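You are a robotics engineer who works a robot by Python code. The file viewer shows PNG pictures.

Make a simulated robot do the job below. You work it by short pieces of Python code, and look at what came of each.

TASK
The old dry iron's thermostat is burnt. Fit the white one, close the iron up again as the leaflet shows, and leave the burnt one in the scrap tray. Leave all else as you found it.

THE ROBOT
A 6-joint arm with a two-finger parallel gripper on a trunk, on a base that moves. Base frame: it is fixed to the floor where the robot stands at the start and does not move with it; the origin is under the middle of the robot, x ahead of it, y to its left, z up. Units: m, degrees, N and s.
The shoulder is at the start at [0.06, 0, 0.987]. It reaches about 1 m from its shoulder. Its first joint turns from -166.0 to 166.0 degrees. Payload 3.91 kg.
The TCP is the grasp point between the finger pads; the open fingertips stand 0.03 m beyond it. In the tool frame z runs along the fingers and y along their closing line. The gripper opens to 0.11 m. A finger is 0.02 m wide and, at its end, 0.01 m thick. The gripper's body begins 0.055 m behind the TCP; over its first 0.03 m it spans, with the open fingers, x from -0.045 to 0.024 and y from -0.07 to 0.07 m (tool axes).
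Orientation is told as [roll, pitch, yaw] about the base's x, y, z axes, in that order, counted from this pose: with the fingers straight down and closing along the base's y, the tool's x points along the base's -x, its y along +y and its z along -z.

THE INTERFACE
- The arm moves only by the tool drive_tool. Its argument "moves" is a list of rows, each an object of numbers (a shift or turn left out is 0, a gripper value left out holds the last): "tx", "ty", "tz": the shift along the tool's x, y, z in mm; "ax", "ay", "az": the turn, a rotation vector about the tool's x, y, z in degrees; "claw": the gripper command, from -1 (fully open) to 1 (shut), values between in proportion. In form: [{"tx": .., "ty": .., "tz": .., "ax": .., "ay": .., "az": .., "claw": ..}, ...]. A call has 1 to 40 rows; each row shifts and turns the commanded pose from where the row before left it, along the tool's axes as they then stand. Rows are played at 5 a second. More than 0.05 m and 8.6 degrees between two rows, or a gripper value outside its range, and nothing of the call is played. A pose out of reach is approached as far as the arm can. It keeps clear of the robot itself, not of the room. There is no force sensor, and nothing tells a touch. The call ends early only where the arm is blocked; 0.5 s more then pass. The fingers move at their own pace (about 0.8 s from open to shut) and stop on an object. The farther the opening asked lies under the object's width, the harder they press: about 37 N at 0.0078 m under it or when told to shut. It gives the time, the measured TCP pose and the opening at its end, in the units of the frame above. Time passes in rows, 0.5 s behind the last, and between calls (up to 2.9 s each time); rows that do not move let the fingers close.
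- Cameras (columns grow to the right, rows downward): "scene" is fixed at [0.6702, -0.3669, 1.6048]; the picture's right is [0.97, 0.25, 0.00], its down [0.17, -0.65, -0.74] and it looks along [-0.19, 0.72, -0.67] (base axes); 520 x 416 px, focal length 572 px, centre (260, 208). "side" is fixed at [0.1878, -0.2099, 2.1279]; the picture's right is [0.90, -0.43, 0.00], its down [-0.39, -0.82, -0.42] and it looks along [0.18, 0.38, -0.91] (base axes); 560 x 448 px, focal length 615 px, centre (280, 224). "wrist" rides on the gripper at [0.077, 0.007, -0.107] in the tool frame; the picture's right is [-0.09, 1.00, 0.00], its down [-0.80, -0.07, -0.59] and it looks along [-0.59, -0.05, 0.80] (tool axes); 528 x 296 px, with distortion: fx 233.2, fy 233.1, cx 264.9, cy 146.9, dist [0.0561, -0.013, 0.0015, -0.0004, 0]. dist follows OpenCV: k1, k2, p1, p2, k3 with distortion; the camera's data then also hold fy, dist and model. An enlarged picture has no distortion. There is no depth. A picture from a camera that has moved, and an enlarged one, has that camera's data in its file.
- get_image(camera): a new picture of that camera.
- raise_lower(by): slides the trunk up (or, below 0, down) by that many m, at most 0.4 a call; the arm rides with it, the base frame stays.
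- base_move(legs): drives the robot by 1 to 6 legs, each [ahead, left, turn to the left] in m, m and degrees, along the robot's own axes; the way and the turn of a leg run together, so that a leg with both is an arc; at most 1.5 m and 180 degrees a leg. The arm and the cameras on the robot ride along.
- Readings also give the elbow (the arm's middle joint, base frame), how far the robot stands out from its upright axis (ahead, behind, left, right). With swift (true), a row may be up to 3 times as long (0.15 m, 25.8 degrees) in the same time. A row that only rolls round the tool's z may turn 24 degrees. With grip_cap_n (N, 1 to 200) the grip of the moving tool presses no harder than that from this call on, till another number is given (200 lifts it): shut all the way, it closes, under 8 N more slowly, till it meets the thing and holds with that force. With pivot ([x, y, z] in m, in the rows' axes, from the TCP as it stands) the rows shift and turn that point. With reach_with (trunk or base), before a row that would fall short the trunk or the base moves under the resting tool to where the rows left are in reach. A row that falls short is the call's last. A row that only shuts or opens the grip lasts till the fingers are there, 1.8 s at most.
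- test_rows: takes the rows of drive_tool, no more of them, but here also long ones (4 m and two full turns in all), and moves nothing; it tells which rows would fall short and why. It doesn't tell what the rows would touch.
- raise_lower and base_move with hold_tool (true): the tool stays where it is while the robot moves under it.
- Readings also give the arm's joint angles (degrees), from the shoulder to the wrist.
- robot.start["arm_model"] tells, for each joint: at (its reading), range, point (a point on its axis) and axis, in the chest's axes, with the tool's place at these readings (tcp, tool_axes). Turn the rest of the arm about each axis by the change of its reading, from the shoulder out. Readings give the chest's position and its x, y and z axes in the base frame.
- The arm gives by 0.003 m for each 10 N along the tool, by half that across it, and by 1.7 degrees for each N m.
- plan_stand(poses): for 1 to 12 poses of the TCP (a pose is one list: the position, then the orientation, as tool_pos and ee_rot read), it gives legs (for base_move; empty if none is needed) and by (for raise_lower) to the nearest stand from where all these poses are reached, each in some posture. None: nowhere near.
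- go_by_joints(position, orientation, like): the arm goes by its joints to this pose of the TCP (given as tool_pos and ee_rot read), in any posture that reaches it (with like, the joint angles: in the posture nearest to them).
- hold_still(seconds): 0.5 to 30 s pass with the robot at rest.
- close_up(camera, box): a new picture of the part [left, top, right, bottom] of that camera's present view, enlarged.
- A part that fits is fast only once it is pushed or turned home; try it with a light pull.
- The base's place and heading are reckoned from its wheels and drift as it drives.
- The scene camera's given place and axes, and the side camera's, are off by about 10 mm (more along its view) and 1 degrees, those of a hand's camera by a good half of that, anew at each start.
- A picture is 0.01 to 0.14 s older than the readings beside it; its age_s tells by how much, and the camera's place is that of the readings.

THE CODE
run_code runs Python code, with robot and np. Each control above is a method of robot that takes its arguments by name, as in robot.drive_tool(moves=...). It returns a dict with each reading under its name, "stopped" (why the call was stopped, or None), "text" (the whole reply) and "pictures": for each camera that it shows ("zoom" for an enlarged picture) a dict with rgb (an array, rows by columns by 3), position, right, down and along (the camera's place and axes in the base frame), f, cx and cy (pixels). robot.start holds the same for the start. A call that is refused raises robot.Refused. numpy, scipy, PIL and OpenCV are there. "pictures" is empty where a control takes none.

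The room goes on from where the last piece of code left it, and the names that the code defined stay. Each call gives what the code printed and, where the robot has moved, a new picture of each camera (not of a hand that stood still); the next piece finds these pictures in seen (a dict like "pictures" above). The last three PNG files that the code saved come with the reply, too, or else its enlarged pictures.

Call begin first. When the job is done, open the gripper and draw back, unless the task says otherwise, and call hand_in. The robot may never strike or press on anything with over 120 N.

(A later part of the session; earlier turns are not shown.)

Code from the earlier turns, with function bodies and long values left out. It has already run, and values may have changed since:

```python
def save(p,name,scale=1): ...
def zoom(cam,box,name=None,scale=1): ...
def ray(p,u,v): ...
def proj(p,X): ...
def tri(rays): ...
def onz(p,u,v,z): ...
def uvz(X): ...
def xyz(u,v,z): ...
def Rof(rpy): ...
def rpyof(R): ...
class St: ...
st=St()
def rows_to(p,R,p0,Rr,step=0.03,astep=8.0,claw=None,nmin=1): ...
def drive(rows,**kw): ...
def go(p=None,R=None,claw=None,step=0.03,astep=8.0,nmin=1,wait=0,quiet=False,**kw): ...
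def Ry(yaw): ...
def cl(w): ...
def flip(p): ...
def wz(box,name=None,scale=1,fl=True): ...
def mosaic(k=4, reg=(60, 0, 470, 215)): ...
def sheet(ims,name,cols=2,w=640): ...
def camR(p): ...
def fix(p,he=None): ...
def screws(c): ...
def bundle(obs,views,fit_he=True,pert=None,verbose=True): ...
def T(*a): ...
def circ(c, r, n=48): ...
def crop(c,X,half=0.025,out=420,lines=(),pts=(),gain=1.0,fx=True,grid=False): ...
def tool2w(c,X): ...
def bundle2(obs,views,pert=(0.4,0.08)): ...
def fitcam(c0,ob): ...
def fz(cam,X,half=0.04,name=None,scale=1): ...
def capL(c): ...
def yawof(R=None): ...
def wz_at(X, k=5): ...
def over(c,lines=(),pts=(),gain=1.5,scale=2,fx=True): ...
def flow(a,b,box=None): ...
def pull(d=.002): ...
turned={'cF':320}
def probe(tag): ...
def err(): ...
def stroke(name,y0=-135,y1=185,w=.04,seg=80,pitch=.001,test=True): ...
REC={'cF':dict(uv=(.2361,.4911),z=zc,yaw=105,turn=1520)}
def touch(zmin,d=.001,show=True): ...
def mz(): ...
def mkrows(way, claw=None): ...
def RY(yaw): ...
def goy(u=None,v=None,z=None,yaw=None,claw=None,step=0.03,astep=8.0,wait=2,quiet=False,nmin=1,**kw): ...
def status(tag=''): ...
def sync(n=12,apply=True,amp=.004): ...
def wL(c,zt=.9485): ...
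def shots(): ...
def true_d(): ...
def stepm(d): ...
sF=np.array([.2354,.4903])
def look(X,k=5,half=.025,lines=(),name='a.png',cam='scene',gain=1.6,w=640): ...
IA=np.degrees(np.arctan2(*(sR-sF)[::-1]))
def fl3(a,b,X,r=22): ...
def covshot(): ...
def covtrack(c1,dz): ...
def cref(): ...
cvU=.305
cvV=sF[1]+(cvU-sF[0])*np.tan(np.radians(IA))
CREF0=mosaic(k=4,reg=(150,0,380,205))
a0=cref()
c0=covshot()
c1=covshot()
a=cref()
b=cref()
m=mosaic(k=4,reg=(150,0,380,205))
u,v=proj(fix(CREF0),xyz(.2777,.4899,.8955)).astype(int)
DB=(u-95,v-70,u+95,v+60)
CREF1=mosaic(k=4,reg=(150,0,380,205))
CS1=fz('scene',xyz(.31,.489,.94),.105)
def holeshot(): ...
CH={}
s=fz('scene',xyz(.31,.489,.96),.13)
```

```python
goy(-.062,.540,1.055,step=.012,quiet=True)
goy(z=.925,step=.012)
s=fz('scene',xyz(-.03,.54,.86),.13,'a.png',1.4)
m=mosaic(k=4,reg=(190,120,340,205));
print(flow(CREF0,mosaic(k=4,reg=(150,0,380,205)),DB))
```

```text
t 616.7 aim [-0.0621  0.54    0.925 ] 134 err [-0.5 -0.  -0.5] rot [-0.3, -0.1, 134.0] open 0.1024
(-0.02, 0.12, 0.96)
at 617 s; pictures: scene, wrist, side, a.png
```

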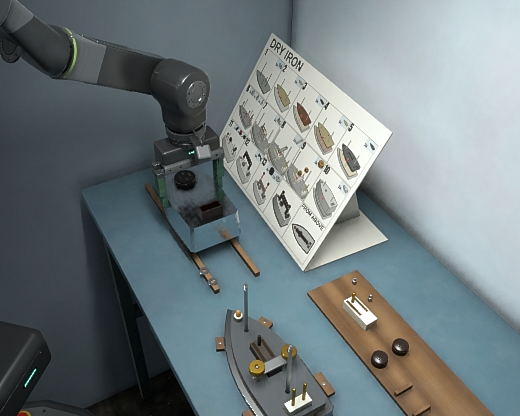

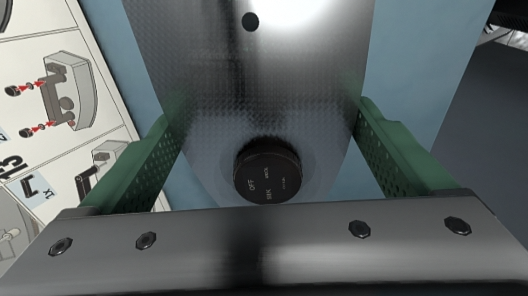

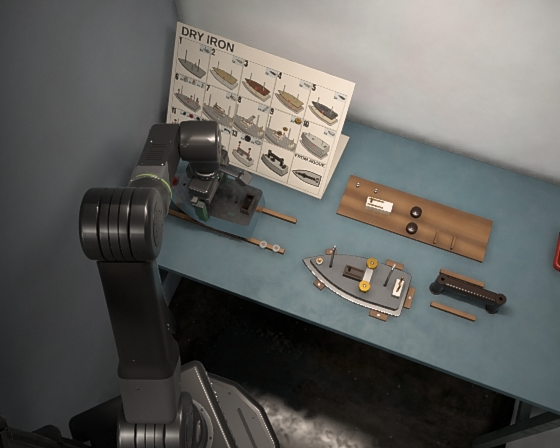

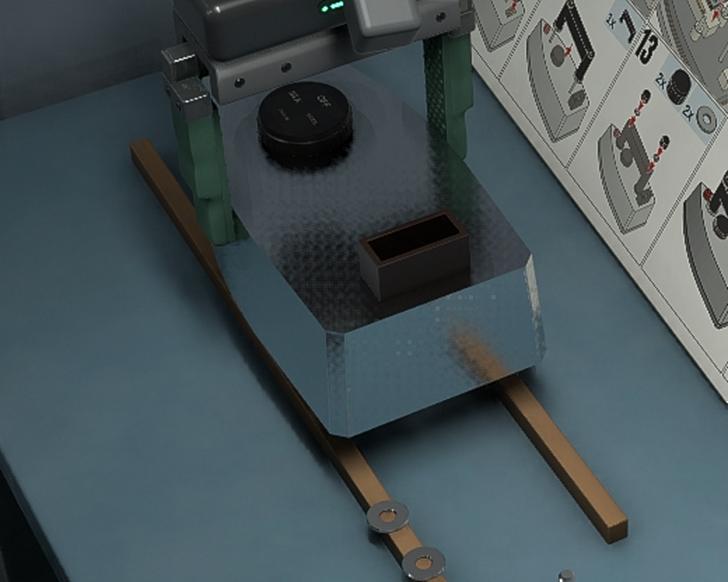

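```python
goy(z=.907,step=.005,quiet=True)
print(touch(.890,d=.0015));status()
s=fz('scene',xyz(-.03,.54,.86),.11,'a.png',1.2)
```

```text
[(0.9055, 0.906), (0.904, 0.9052), (0.9025, 0.9026), (0.901, 0.9019), (0.8995, 0.8995), (0.898, 0.8999), (0.8965, 0.8999), (0.895, 0.8999)]
True
 t 622.5 aim [-0.0621  0.54    0.895 ] 134 err [0.9 1.3 4.9] rot [-0.1, -0.1, 134.1] open 0.1024
at 623 s; pictures: scene, wrist, side, a.png
```

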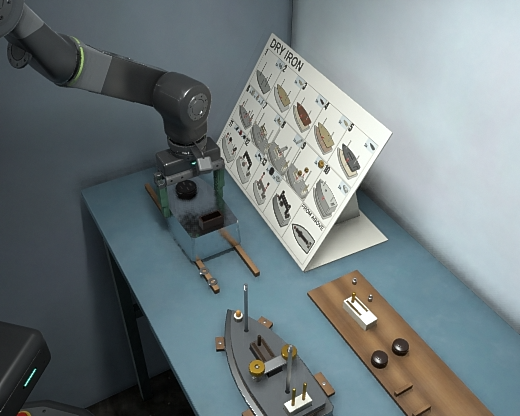

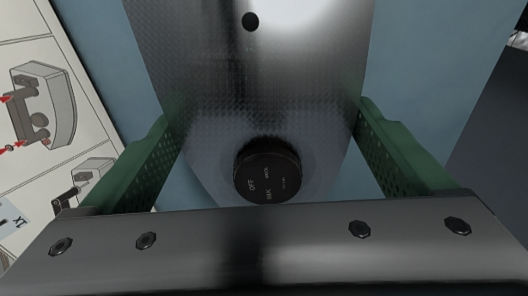

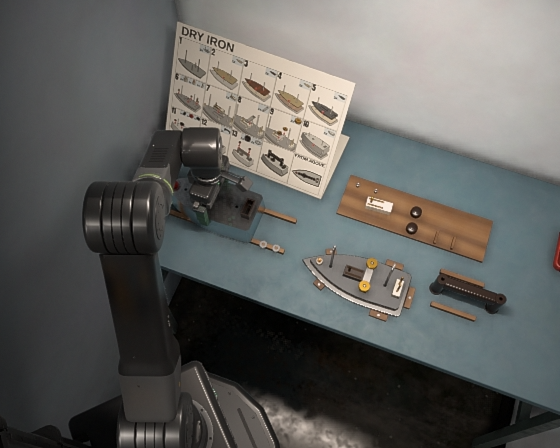

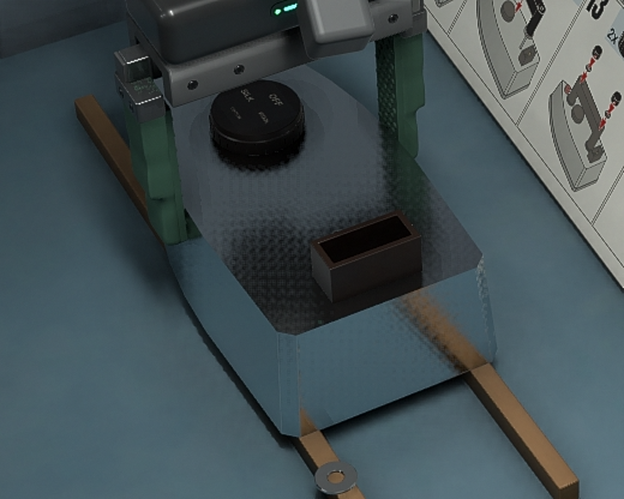

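```python
goy(z=.8995,quiet=True)
CREF2=mosaic(k=4,reg=(150,0,380,205))
goy(claw=-1,wait=4)
CREF3=mosaic(k=4,reg=(150,0,380,205));print(flow(CREF0,CREF2,DB),flow(CREF2,CREF3,DB))
REC['cover']['rest']=(-.0621,.540,.8995,134)
goy(z=.94,step=.005,quiet=True);goy(z=1.02,quiet=True)
goy(.31,.489,1.02,44,quiet=True)
IV={}
goy(.305,.489,1.0,44,wait=3,quiet=True);IV[0]=mosaic(k=5,reg=(180,20,350,130))
goy(yaw=-136,wait=3,astep=16,quiet=True);IV[1]=mosaic(k=5,reg=(180,20,350,130))
save(over(IV[0],gain=1.5,scale=1.4),'a.png');save(over(IV[1],gain=1.5,scale=1.4),'b.png')
fz('scene',xyz(.31,.489,.86),.06,'c.png',1.8)
```

```text
t 624.9 aim [-0.0621  0.54    0.8995] 134 err [-1.7  0.6  0.7] rot [-0.1, -0.1, 134.1] open 0.11
(0.06, 0.04, 0.96) (0.89, 3.96, 0.99)
at 636 s; pictures: scene, wrist, side, a.png, b.png, c.png
```

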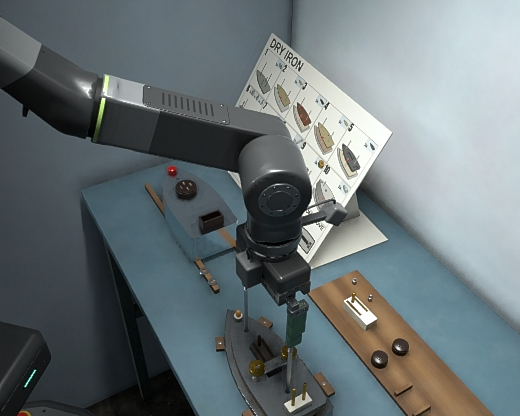

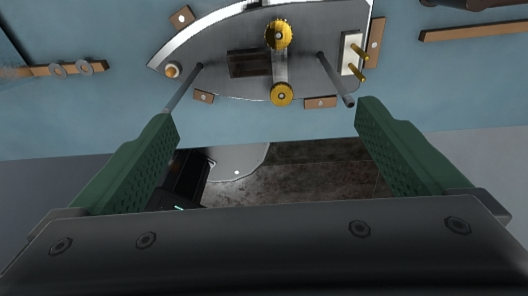

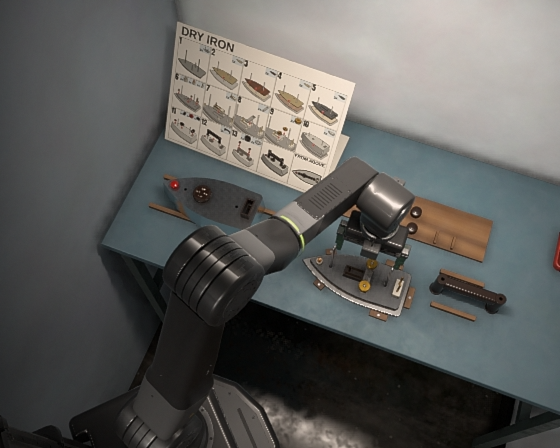

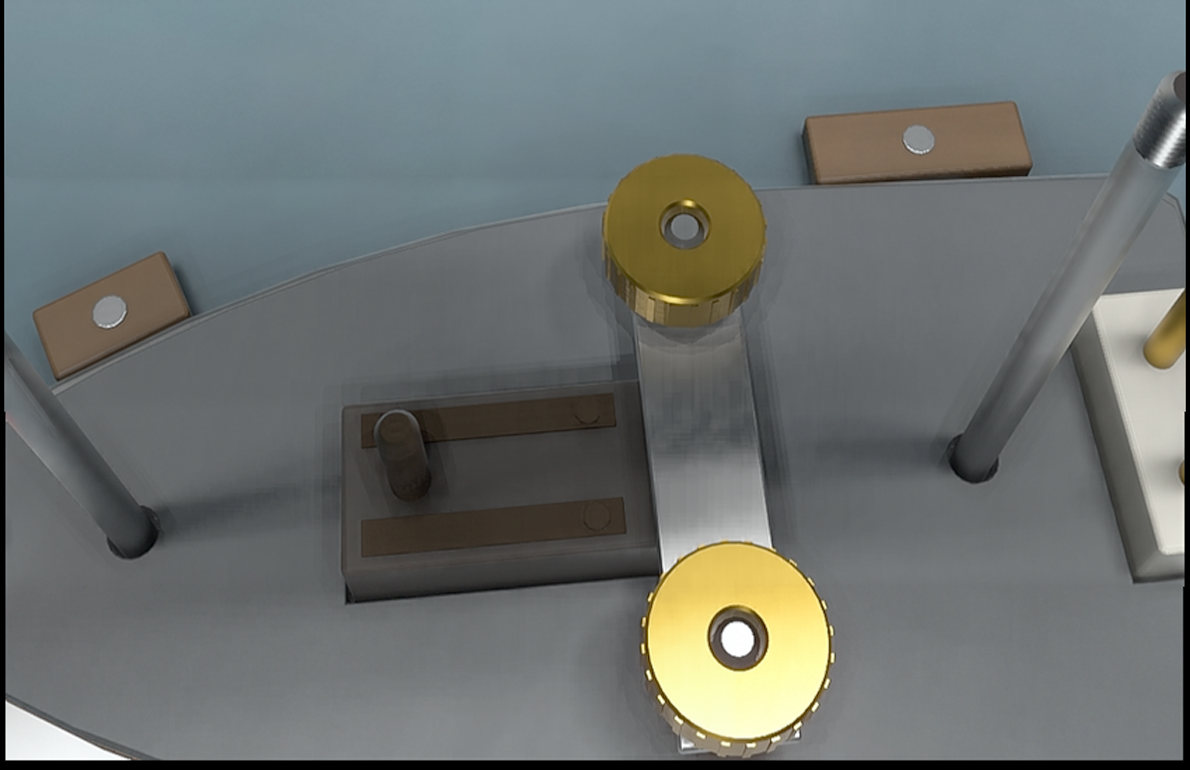

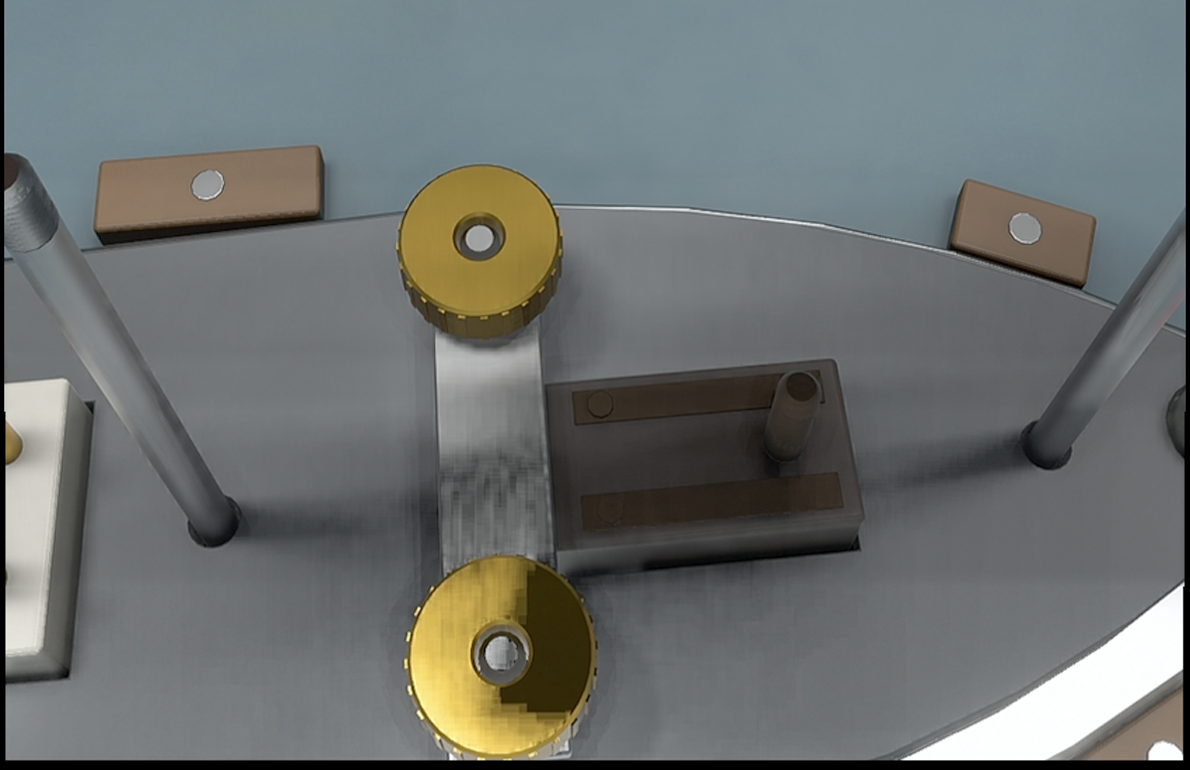

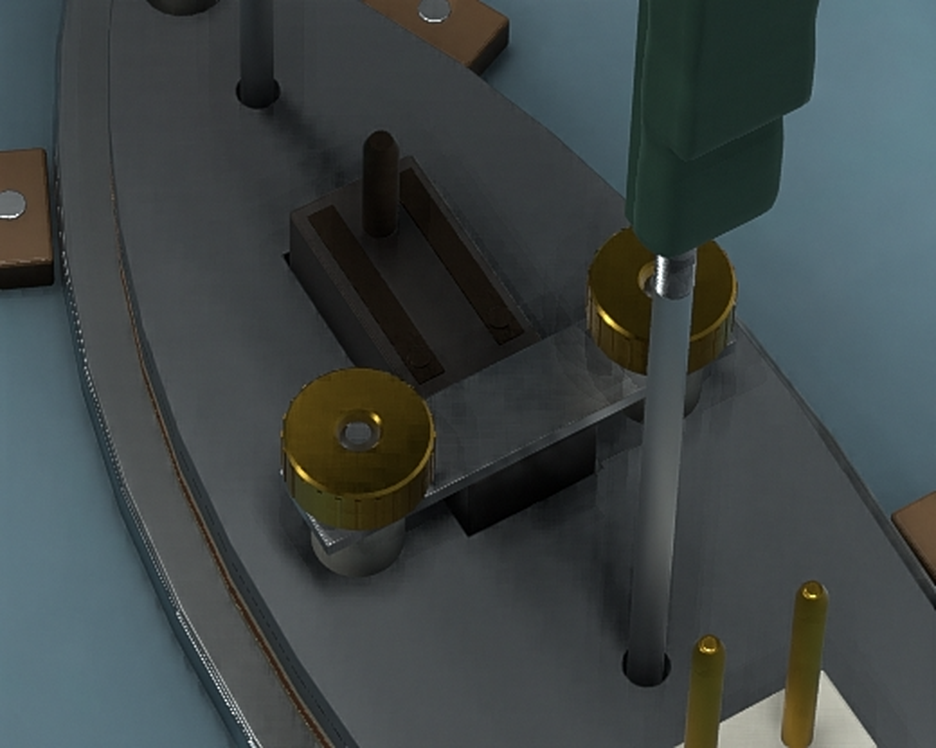

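```python
A=over(IV[0],gain=1.5,scale=1.4);B=over(IV[1],gain=1.5,scale=1.4)
G={'nutF stud':T((A,685,227),(B,501,654)),'nutN stud':T((A,738,637),(B,479,237)),'nutF top':T((A,685,224),(B,502,655)),'nutN top':T((A,738,637),(B,479,236)),
'th FL':T((A,342,407),(B,864,518)),'th NL':T((A,343,571),(B,835,360)),'th pin':T((A,397,424),(B,799,386)),'rivN':T((A,596,515),(B,600,404)),'rivF':T((A,587,411),(B,610,510)),
'holeF':T((A,132,532),(B,1045,445)),'holeR':T((A,972,458),(B,214,521))}
for k,v in G.items(): print(k,v)
print('screws',[uvz(onz(fix(c),x,y,.8308)) for c,x,y in [(A,109,311),(A,918,139),(B,1025,228),(B,208,184)]])
zt=G['th FL'][0][2];zp=G['holeF'][0][2]
print('pocket',[uvz(onz(fix(c),x,y,zp)) for c,x,y in [(A,346,603),(A,655,576),(B,860,549),(B,560,575)]])
print('strap',[uvz(onz(fix(c),x,y,zt+.002)) for c,x,y in [(A,635,330),(A,742,320),(A,662,565),(A,773,545),(A,680,750),(A,800,740),(B,436,340),(B,539,330),(B,443,570),(B,554,555)]])
print('nut r',[np.linalg.norm(onz(fix(c),x0,y0,G['nutN top'][0][2])-onz(fix(c),x1,y1,G['nutN top'][0][2])) for c,x0,y0,x1,y1 in [(A,646,642,831,636),(B,409,660,594,652)]])
```

```text
nutF stud (array([0.3203, 0.5159, 0.8783]), array([0.03, 0.03]))
nutN stud (array([0.319 , 0.4607, 0.8788]), array([0.15, 0.15]))
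nutF top (array([0.3202, 0.5161, 0.8788]), array([0.1, 0.1]))
nutN top (array([0.319 , 0.4607, 0.8791]), array([0.15, 0.15]))
th FL (array([0.2691, 0.5007, 0.8626]), array([0.2, 0.2]))
th NL (array([0.2688, 0.4782, 0.8626]), array([0.1, 0.1]))
th pin (array([0.2787, 0.4894, 0.8855]), array([0.11, 0.11]))
rivN (array([0.3038, 0.4814, 0.8639]), array([0.19, 0.19]))
rivF (array([0.3041, 0.496 , 0.8634]), array([0.15, 0.15]))
holeF (array([0.2375, 0.4901, 0.8506]), array([0.37, 0.37]))
holeR (array([0.361 , 0.4875, 0.8499]), array([0.16, 0.16]))
screws [array([0.2263, 0.5332, 0.8308]), array([0.3704, 0.5504, 0.8308]), array([0.2247, 0.4468, 0.8308]), array([0.3676, 0.4228, 0.8308])]
pocket [array([0.2677, 0.4771, 0.8506]), array([0.3115, 0.4759, 0.8506]), array([0.2685, 0.5017, 0.8506]), array([0.3118, 0.5005, 0.8506])]
strap [array([0.3122, 0.5068, 0.8646]), array([0.3281, 0.5066, 0.8646]), array([0.3117, 0.4737, 0.8646]), array([0.3271, 0.4746, 0.8646]), array([0.311 , 0.4514, 0.8646]), array([0.3263, 0.4508, 0.8646]), array([0.3268, 0.4696, 0.8646]), array([0.3117, 0.4697, 0.8646]), array([0.3275, 0.5017, 0.8646]), array([0.3125, 0.5014, 0.8646])]
nut r [np.float64(0.022864543972863145), np.float64(0.022649988931338173)]
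at 636 s; pictures: none, as the robot has not moved
```

```python
nF=np.array([.3202,.516]);nN=np.array([.319,.4607])
def nutL(c,zt=.8785): return [circ([c[0],c[1],zt],.0113),circ([c[0],c[1],zt],.0033),circ([c[0],c[1],zt-.011],.0113)]
goy(z=1.01,quiet=True)
goy(nF[0],nF[1],1.01,55,claw=cl(.034),quiet=True)
goy(z=.915,step=.015,wait=3);h1=wz_at(xyz(*nF,.875),6)
goy(yaw=145,astep=12,wait=3);h2=wz_at(xyz(*nF,.875),6)
s=fz('scene',xyz(.33,.5,.91),.075)
sheet([crop(h1,xyz(*nF,.875),half=.0165,lines=nutL(nF),gain=1.4),crop(h2,xyz(*nF,.875),half=.0165,lines=nutL(nF),gain=1.4),over(s,fx=False)],'a.png',3,420)
```

```text
t 644.1 aim [0.3201 0.516  0.915 ] 55 err [-0.5 -0.2  0.2] rot [0.1, -0.2, 55.0] open 0.034
 t 646.4 aim [0.3201 0.516  0.915 ] 145 err [-0.2 -0.5 -0.3] rot [-0.3, -0.1, 145.0] open 0.034
at 646 s; pictures: scene, wrist, side, a.png
```

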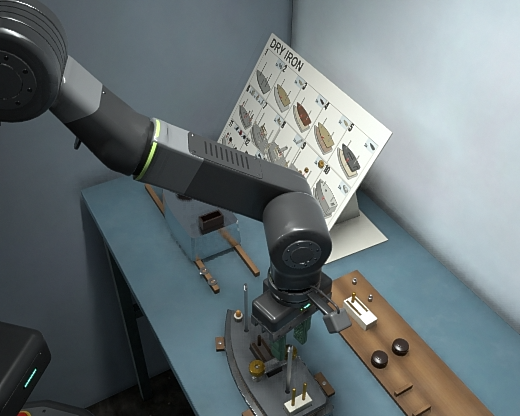

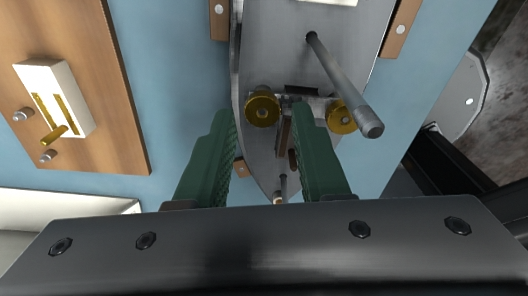

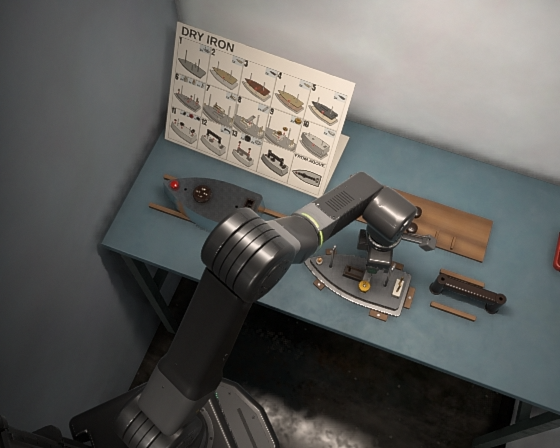

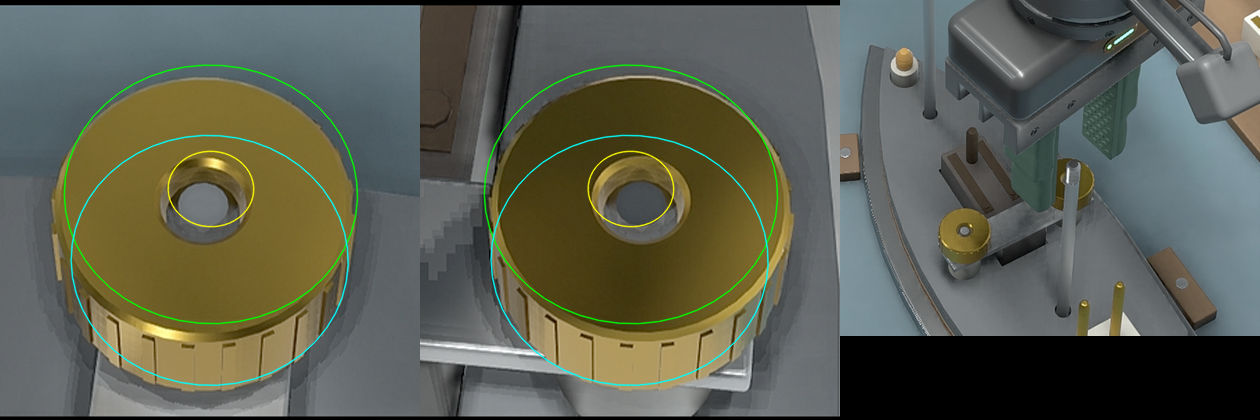

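```python
nF=np.array([.3199,.5164])
goy(nF[0],nF[1],yaw=55,quiet=True)
goy(z=.8985,step=.005)
goy(claw=1,wait=6,grip_cap_n=200)
h0=wz_at(xyz(*nF,.872),5);s0=fz('scene',xyz(.33,.5,.91),.075)
goy(yaw=145,astep=6)
h1=wz_at(xyz(*nF,.872),5);s1=fz('scene',xyz(.33,.5,.91),.075)
turned['nF']=90
sheet([over(s0,fx=False),over(s1,fx=False),over(h0),over(h1)],'a.png',2,520)
```

```text
t 650.7 aim [0.3199 0.5164 0.8985] 55 err [1.9 0.7 0.7] rot [0.1, -0.1, 55.1] open 0.034
 t 652.7 aim [0.3199 0.5164 0.8985] 55 err [0.4 0.8 0.6] rot [0.1, -0.1, 55.1] open 0.022
 t 656.2 aim [0.3199 0.5164 0.8985] 145 err [-1.8  0.1  0. ] rot [0.2, -0.1, 145.1] open 0.022
at 656 s; pictures: scene, wrist, side, a.png
```

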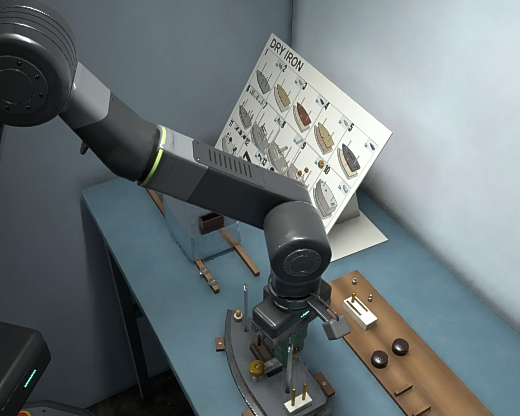

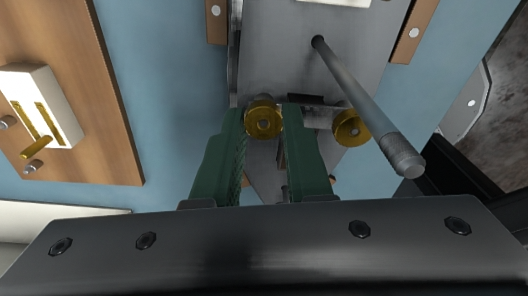

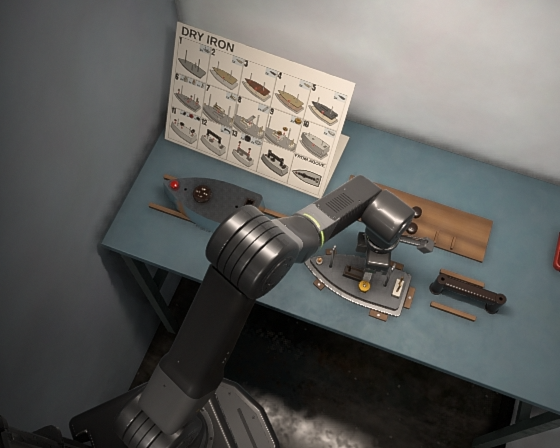

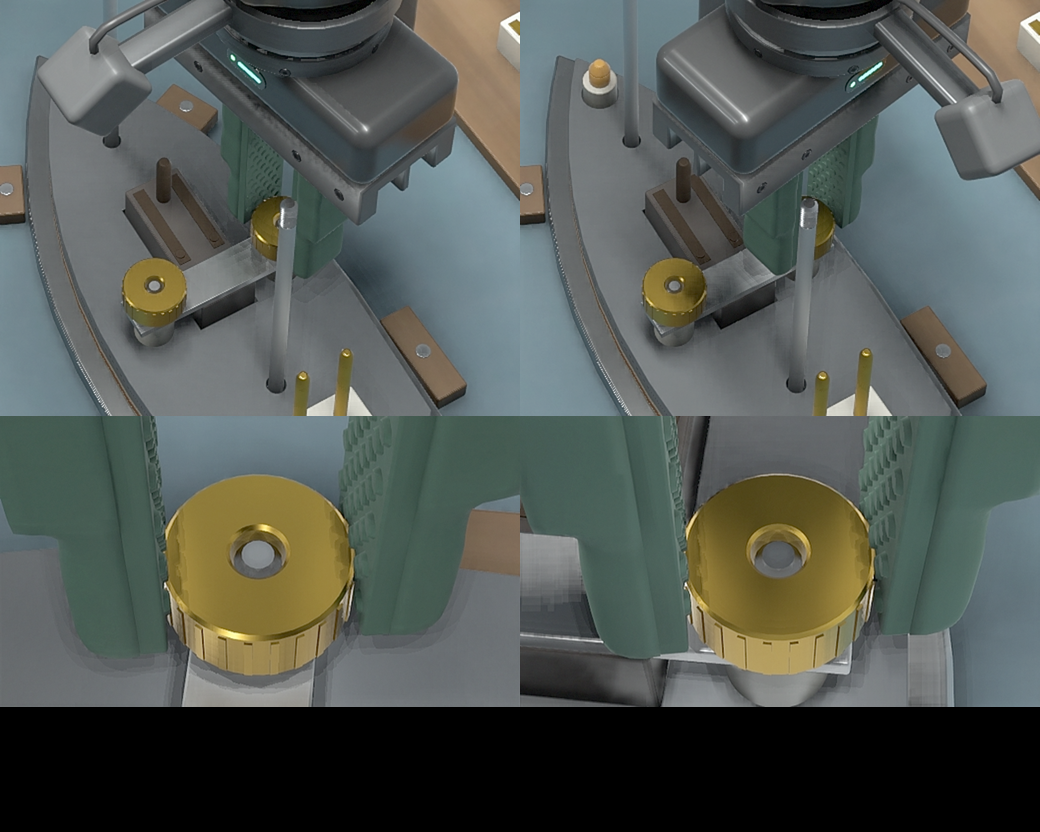

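```python
def nstroke(name,y0,y1,w=.033,dz=.0002,test=True):
    goy(claw=cl(w),wait=3,quiet=True)
    goy(yaw=y0,astep=15,wait=1,quiet=True)
    goy(claw=1,wait=5,quiet=True)
    op=st.last['opening']
    goy(yaw=y1,z=st.p[2]+dz,astep=8,wait=1,quiet=True);turned[name]=turned.get(name,0)+y1-y0
    if st.last['stopped']: raise Exception('stopped')
    if not test: print(name,turned[name],op,err());return False
    z0=st.last['tool_pos'][2];zc=st.p[2]
    goy(z=zc+.0025,step=.0013,wait=2,quiet=True);z1=st.last['tool_pos'][2]
    goy(z=zc,step=.0013,wait=1,quiet=True);z2=st.last['tool_pos'][2]
    print(name,turned[name],op,err(),'pull',round((z1-z0)*1e3,1),round((z1-z2)*1e3,1))
    return z1-(z0+z2)/2>.0009
for i in range(22):
    if nstroke('nF',55,145): break
status()
h,s=look(xyz(*nF,.875),5,.03,w=500)
```

```text
nF 180 0.0222 [-0.8  0.4  0.5] pull 0.0 0.0
nF 270 0.0219 [-1.2  0.   0.3] pull 0.0 0.0
nF 360 0.0216 [-0.5  1.2  0.8] pull 0.0 0.0
nF 450 0.0217 [-1.5  0.4  0.6] pull 0.0 0.0
nF 540 0.0218 [-0.8  0.4  1.2] pull 0.0 0.0
nF 630 0.0219 [-1.5  0.  -0.7] pull 0.1 0.0
nF 720 0.0219 [-1.1  0.1 -0.9] pull 0.0 0.0
nF 810 0.0218 [-1.2  0.3 -0.2] pull 0.0 0.0
nF 900 0.0218 [-0.8  1.3  1. ] pull 0.0 0.0
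nF 990 0.0217 [-1.3  1.1  0.5] pull 0.0 0.0
nF 1080 0.0221 [-1.2  0.5  0.6] pull 0.0 0.0
nF 1170 0.0219 [-0.9  2.3  0.7] pull 0.0 0.0
nF 1260 0.022 [-0.1  0.5  0.7] pull 0.0 0.0
nF 1350 0.022 [-0.7  1.1 -0.2] pull 0.1 0.1
nF 1440 0.0218 [-1.5  0.6 -0.4] pull 0.0 0.0
nF 1530 0.0219 [-0.4 -0.2  1. ] pull 1.1 0.0
nF 1620 0.0219 [-0.2  0.8 -0.1] pull 2.4 2.4
 t 813.9 aim [0.3199 0.5164 0.9019] 145 err [-0.2  0.8 -0.1] rot [-0.2, -0.1, 145.0] open 0.0219
at 814 s; pictures: scene, wrist, side, a.png
```

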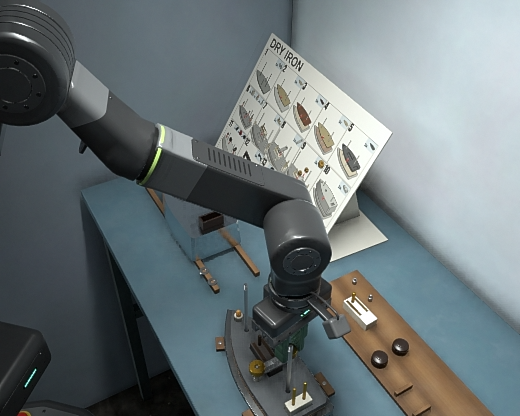

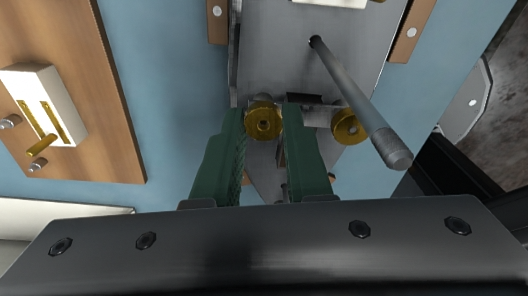

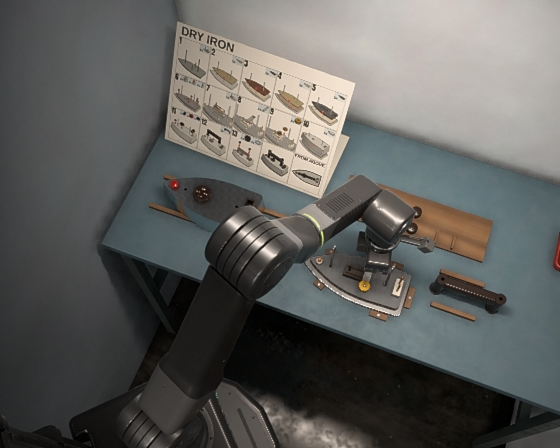

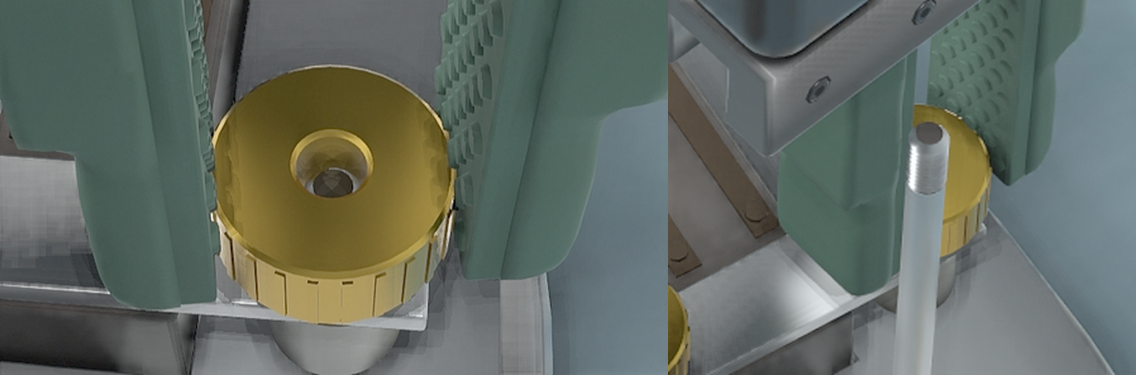

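```python
REC['nF']=dict(uv=tuple(nF),z=st.p[2],yaw=145)
goy(z=.914,step=.002);h,s=look(xyz(*nF,.878),5,.03,w=460)
goy(z=.99,step=.012,quiet=True)
goy(.33,.592,.99,135,quiet=True)
goy(z=.875,step=.02,quiet=True);goy(z=.860,step=.005,quiet=True)
print(touch(.850,d=.0012));status()
```

```text
t 815.8 aim [0.3199 0.5164 0.914 ] 145 err [-1.3 -0.3 -1.2] rot [-0.1, 0.0, 145.0] open 0.0219
[(0.8588, 0.8594), (0.8576, 0.8593), (0.8564, 0.8576), (0.8552, 0.8571), (0.854, 0.8571), (0.8528, 0.8571)]
True
 t 824.7 aim [0.33   0.592  0.8528] 135 err [-1.2  0.9  4.3] rot [0.0, 0.1, 135.3] open 0.0219
at 825 s; pictures: scene, wrist, side, a.png
```

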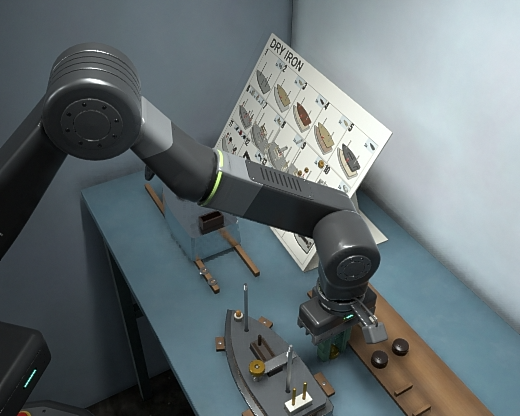

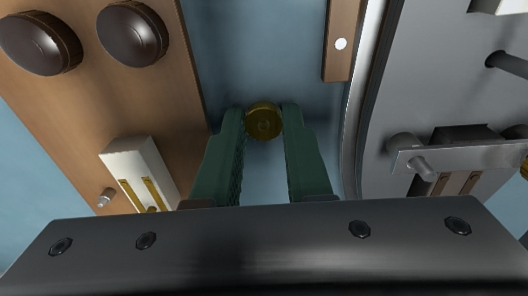

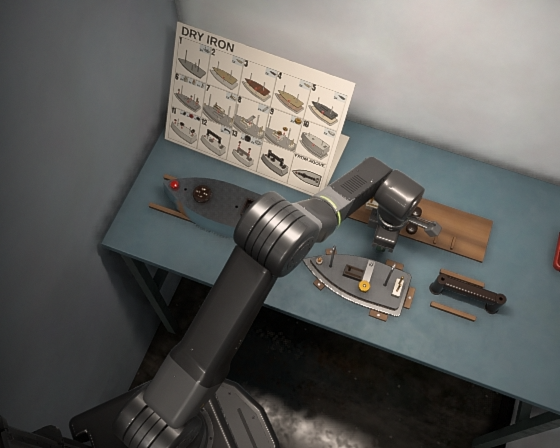

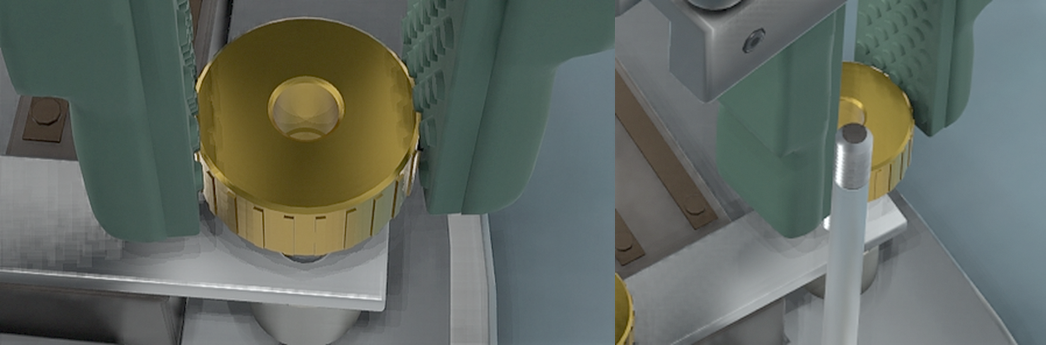

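```python
goy(z=.856,quiet=True);goy(claw=cl(.034),wait=4,quiet=True)
REC['nF']['rest']=(.33,.592,.856,135)
goy(z=.89,step=.01,quiet=True);goy(z=1.0,quiet=True)
goy(nN[0],nN[1],1.0,188,quiet=True)
goy(z=.915,step=.015,wait=3);h2=wz_at(xyz(*nN,.875),6);print(st.last['joint angles'])
goy(yaw=120,astep=12,wait=3);h1=wz_at(xyz(*nN,.875),6)
sheet([crop(h1,xyz(*nN,.875),half=.0165,lines=nutL(nN,.877),gain=1.4),crop(h2,xyz(*nN,.875),half=.0165,lines=nutL(nN,.877),gain=1.4)],'a.png',2,420)
```

```text
t 833.6 aim [0.319  0.4607 0.915 ] 188 err [1.  0.6 0.8] rot [0.1, 0.0, -172.1] open 0.0339
[-18.9, 37.5, 0.0, 85.6, -0.1, 56.9, -168.8]
 t 835.5 aim [0.319  0.4607 0.915 ] 120 err [-0.4 -0.1  0. ] rot [0.1, -0.3, 120.2] open 0.0339
at 836 s; pictures: scene, wrist, side, a.png
```

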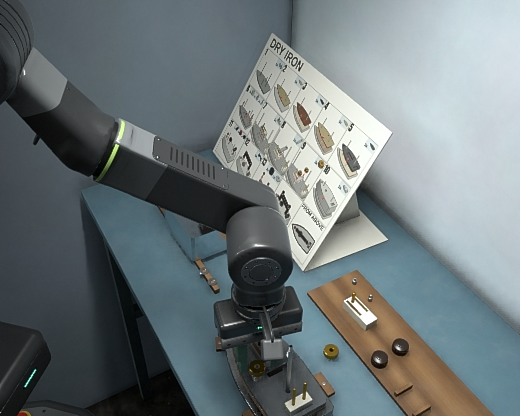

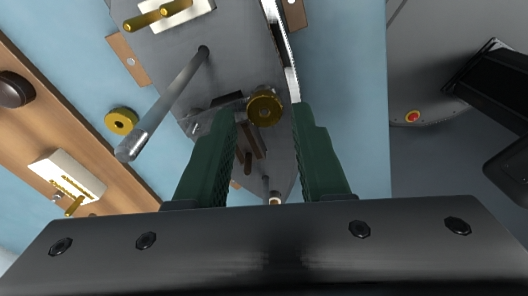

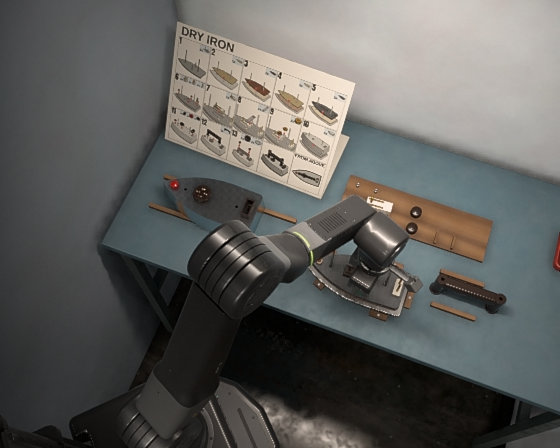

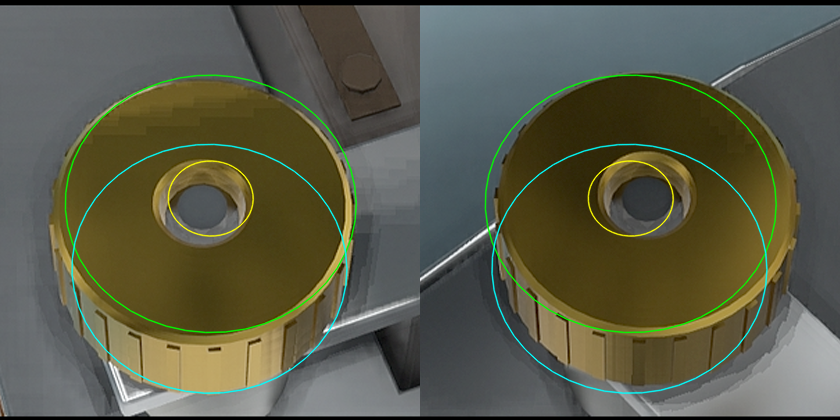

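```python
nN=np.array([.3186,.4607])
goy(nN[0],nN[1],.8985,step=.005)
s0=fz('scene',xyz(.33,.48,.91),.075)
turned['nN']=0
for i in range(28):
    if nstroke('nN',120,188,dz=.00015,test=turned['nN']>1200): break
status()
s1=fz('scene',xyz(.33,.48,.91),.075);h=wz_at(xyz(*nN,.875),5)
sheet([over(s0,fx=False),over(s1,fx=False),over(h)],'a.png',3,440)
```

```text
t 836.8 aim [0.3186 0.4606 0.8985] 120 err [-0.2  0.5  1.5] rot [0.1, -0.3, 120.2] open 0.0339
nN 68 0.0221 [0.6 1.6 0.1]
nN 136 0.0221 [-0.9  0.7 -0.8]
nN 204 0.0225 [-0.3  0.1  0.7]
nN 272 0.0223 [-0.1 -0.2 -0.8]
nN 340 0.022 [-1.  -0.  -0.4]
nN 408 0.0223 [-0.7 -0.   0.1]
nN 476 0.0226 [-0.9 -0.3  0.4]
nN 544 0.0221 [-0.9 -0.2  0. ]
nN 612 0.0219 [-0.1 -0.8  0.6]
nN 680 0.0223 [-0.3 -0.6  0.2]
nN 748 0.0225 [-0.6  0.7  0.2]
nN 816 0.0219 [-0.4 -0.2  0. ]
nN 884 0.022 [-0.2  0.1 -0.1]
nN 952 0.0225 [-0.4  0.7  0.6]
nN 1020 0.0224 [-0.6  0.   0.3]
nN 1088 0.022 [ 0.6  1.5 -0.8]
nN 1156 0.0221 [-0.4  0.2 -0.7]
nN 1224 0.0221 [-0.1  0.3  0.4]
nN 1292 0.0221 [-1.3 -0.6 -0.2] pull 0.1 0.1
nN 1360 0.0219 [-0.5  0.5 -1.5] pull 0.0 0.0
nN 1428 0.0224 [-0.9  0.5 -0.7] pull 0.0 0.0
nN 1496 0.0223 [-0.   0.5  1.5] pull 0.5 -0.4
nN 1564 0.022 [-0.2  0.4  0.9] pull 0.8 1.1
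 t 1000.9 aim [0.3186 0.4606 0.9008] 188 err [-0.2  0.4  0.9] rot [-0.3, 0.0, -172.0] open 0.022
at 1001 s; pictures: scene, wrist, side, a.png
```

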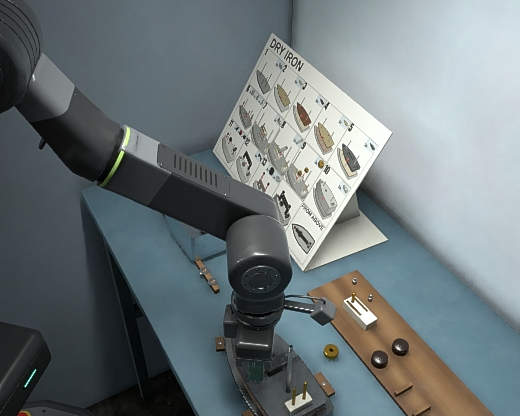

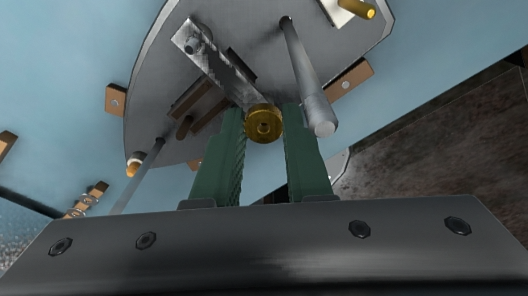

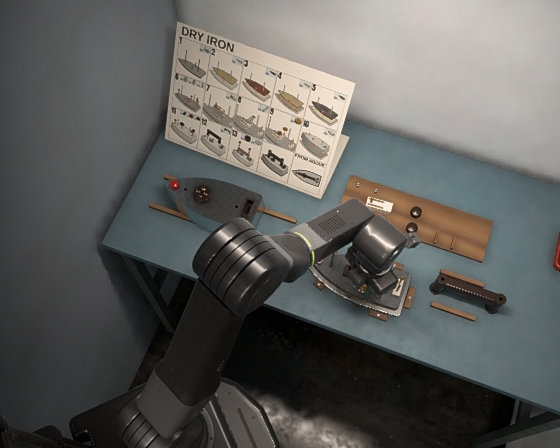

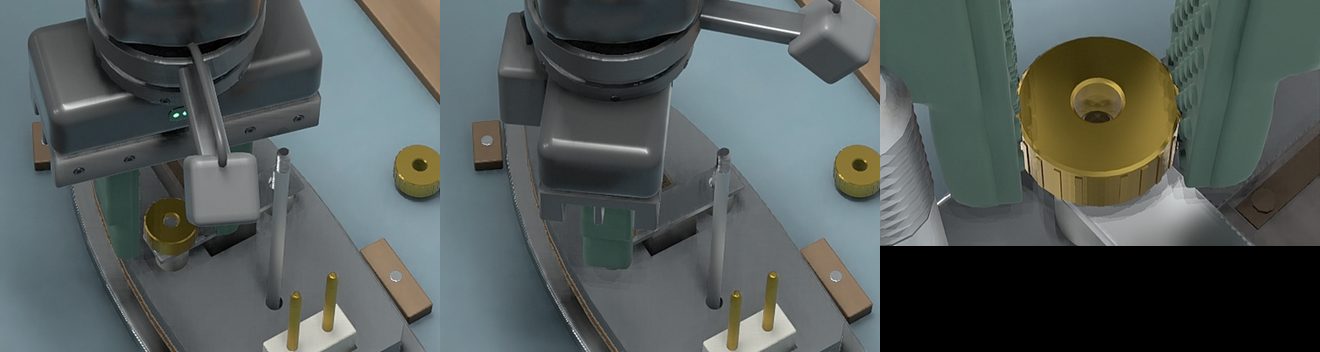

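```python
REC['nN']=dict(uv=tuple(nN),z=st.p[2],yaw=188)
goy(z=.905,step=.0014)
if err()[2]>-2:
    goy(z=.916,step=.002);h,s=look(xyz(*nN,.878),5,.03,w=400)
    goy(z=1.0,step=.012,quiet=True)
    goy(.275,.592,1.0,135,quiet=True)
    goy(z=.875,step=.02,quiet=True);goy(z=.860,step=.005,quiet=True)
    print(touch(.851,d=.0012));status()
```

```text
t 1002.4 aim [0.3186 0.4606 0.905 ] 188 err [-1.   0.1  0.1] rot [-0.3, 0.0, -172.0] open 0.022
 t 1004.1 aim [0.3186 0.4606 0.916 ] 188 err [-0.9  0.3  0.8] rot [-0.3, 0.1, -172.0] open 0.022
[(0.8588, 0.8598), (0.8576, 0.8587), (0.8564, 0.856), (0.8552, 0.8558), (0.854, 0.8551), (0.8528, 0.8549), (0.8516, 0.8549)]
True
 t 1015.1 aim [0.2749 0.592  0.8516] 135 err [-1.7  1.4  3.3] rot [-0.3, -0.1, 135.3] open 0.022
at 1015 s; pictures: scene, wrist, side, a.png
```

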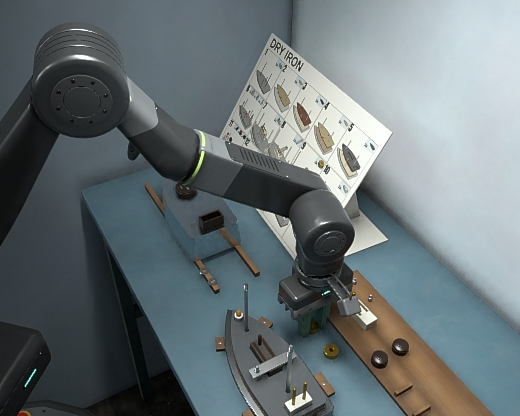

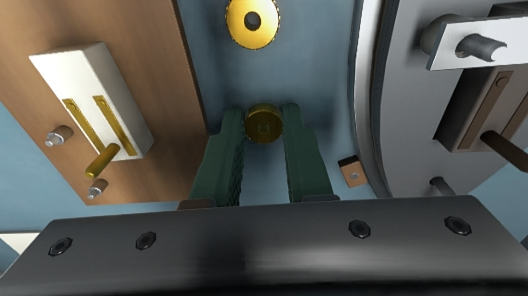

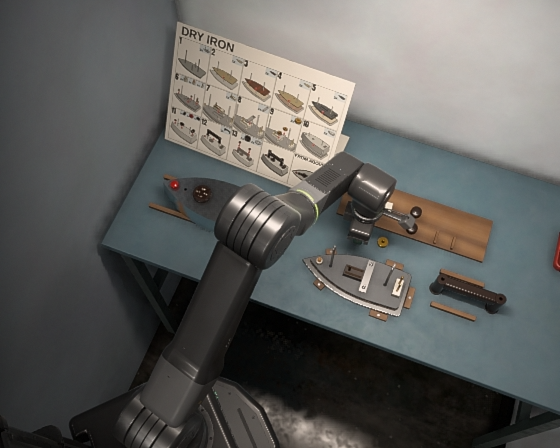

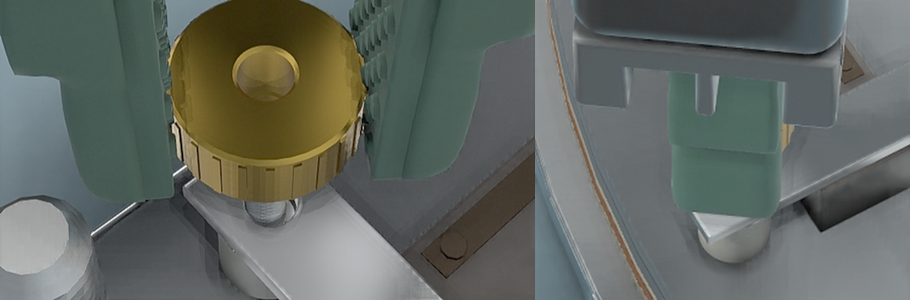

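```python
goy(z=.8552,quiet=True);goy(claw=cl(.034),wait=4,quiet=True)
REC['nN']['rest']=(.2749,.592,.8552,135)
goy(z=.89,step=.01,quiet=True);goy(z=1.0,quiet=True)
sc=(nF+nN)/2;print(sc,np.degrees(np.arctan2(*(nF-nN))))
goy(sc[0],sc[1],1.0,134,claw=cl(.088),quiet=True)
goy(z=.915,step=.015,wait=3)
m=mosaic(k=4,reg=(160,50,370,170))
def rect(c,a,b,z,ang=-1.05):
    t=np.radians(ang);e1=np.array([np.cos(t),np.sin(t)]);e2=np.array([-np.sin(t),np.cos(t)])
    return np.array([xyz(*(np.array(c[:2])+sa*a/2*e1+sb*b/2*e2),z) for sa,sb in [(-1,-1),(1,-1),(1,1),(-1,1),(-1,-1)]])
M0=over(m,[rect(sc,.016,.074,.865),circ([*nF,.865],.0033),circ([*nN,.865],.0033)],gain=1.4,scale=1.5);save(M0,'a.png')
fz('scene',xyz(*sc,.865),.04,'b.png',1.5)
```

```text
[0.3193 0.4885] 1.3370016748828544
 t 1023.2 aim [0.3192 0.4885 0.915 ] 134 err [0.3 0.2 0.5] rot [-0.2, -0.3, 134.1] open 0.0881
at 1023 s; pictures: scene, wrist, side, a.png, b.png
```

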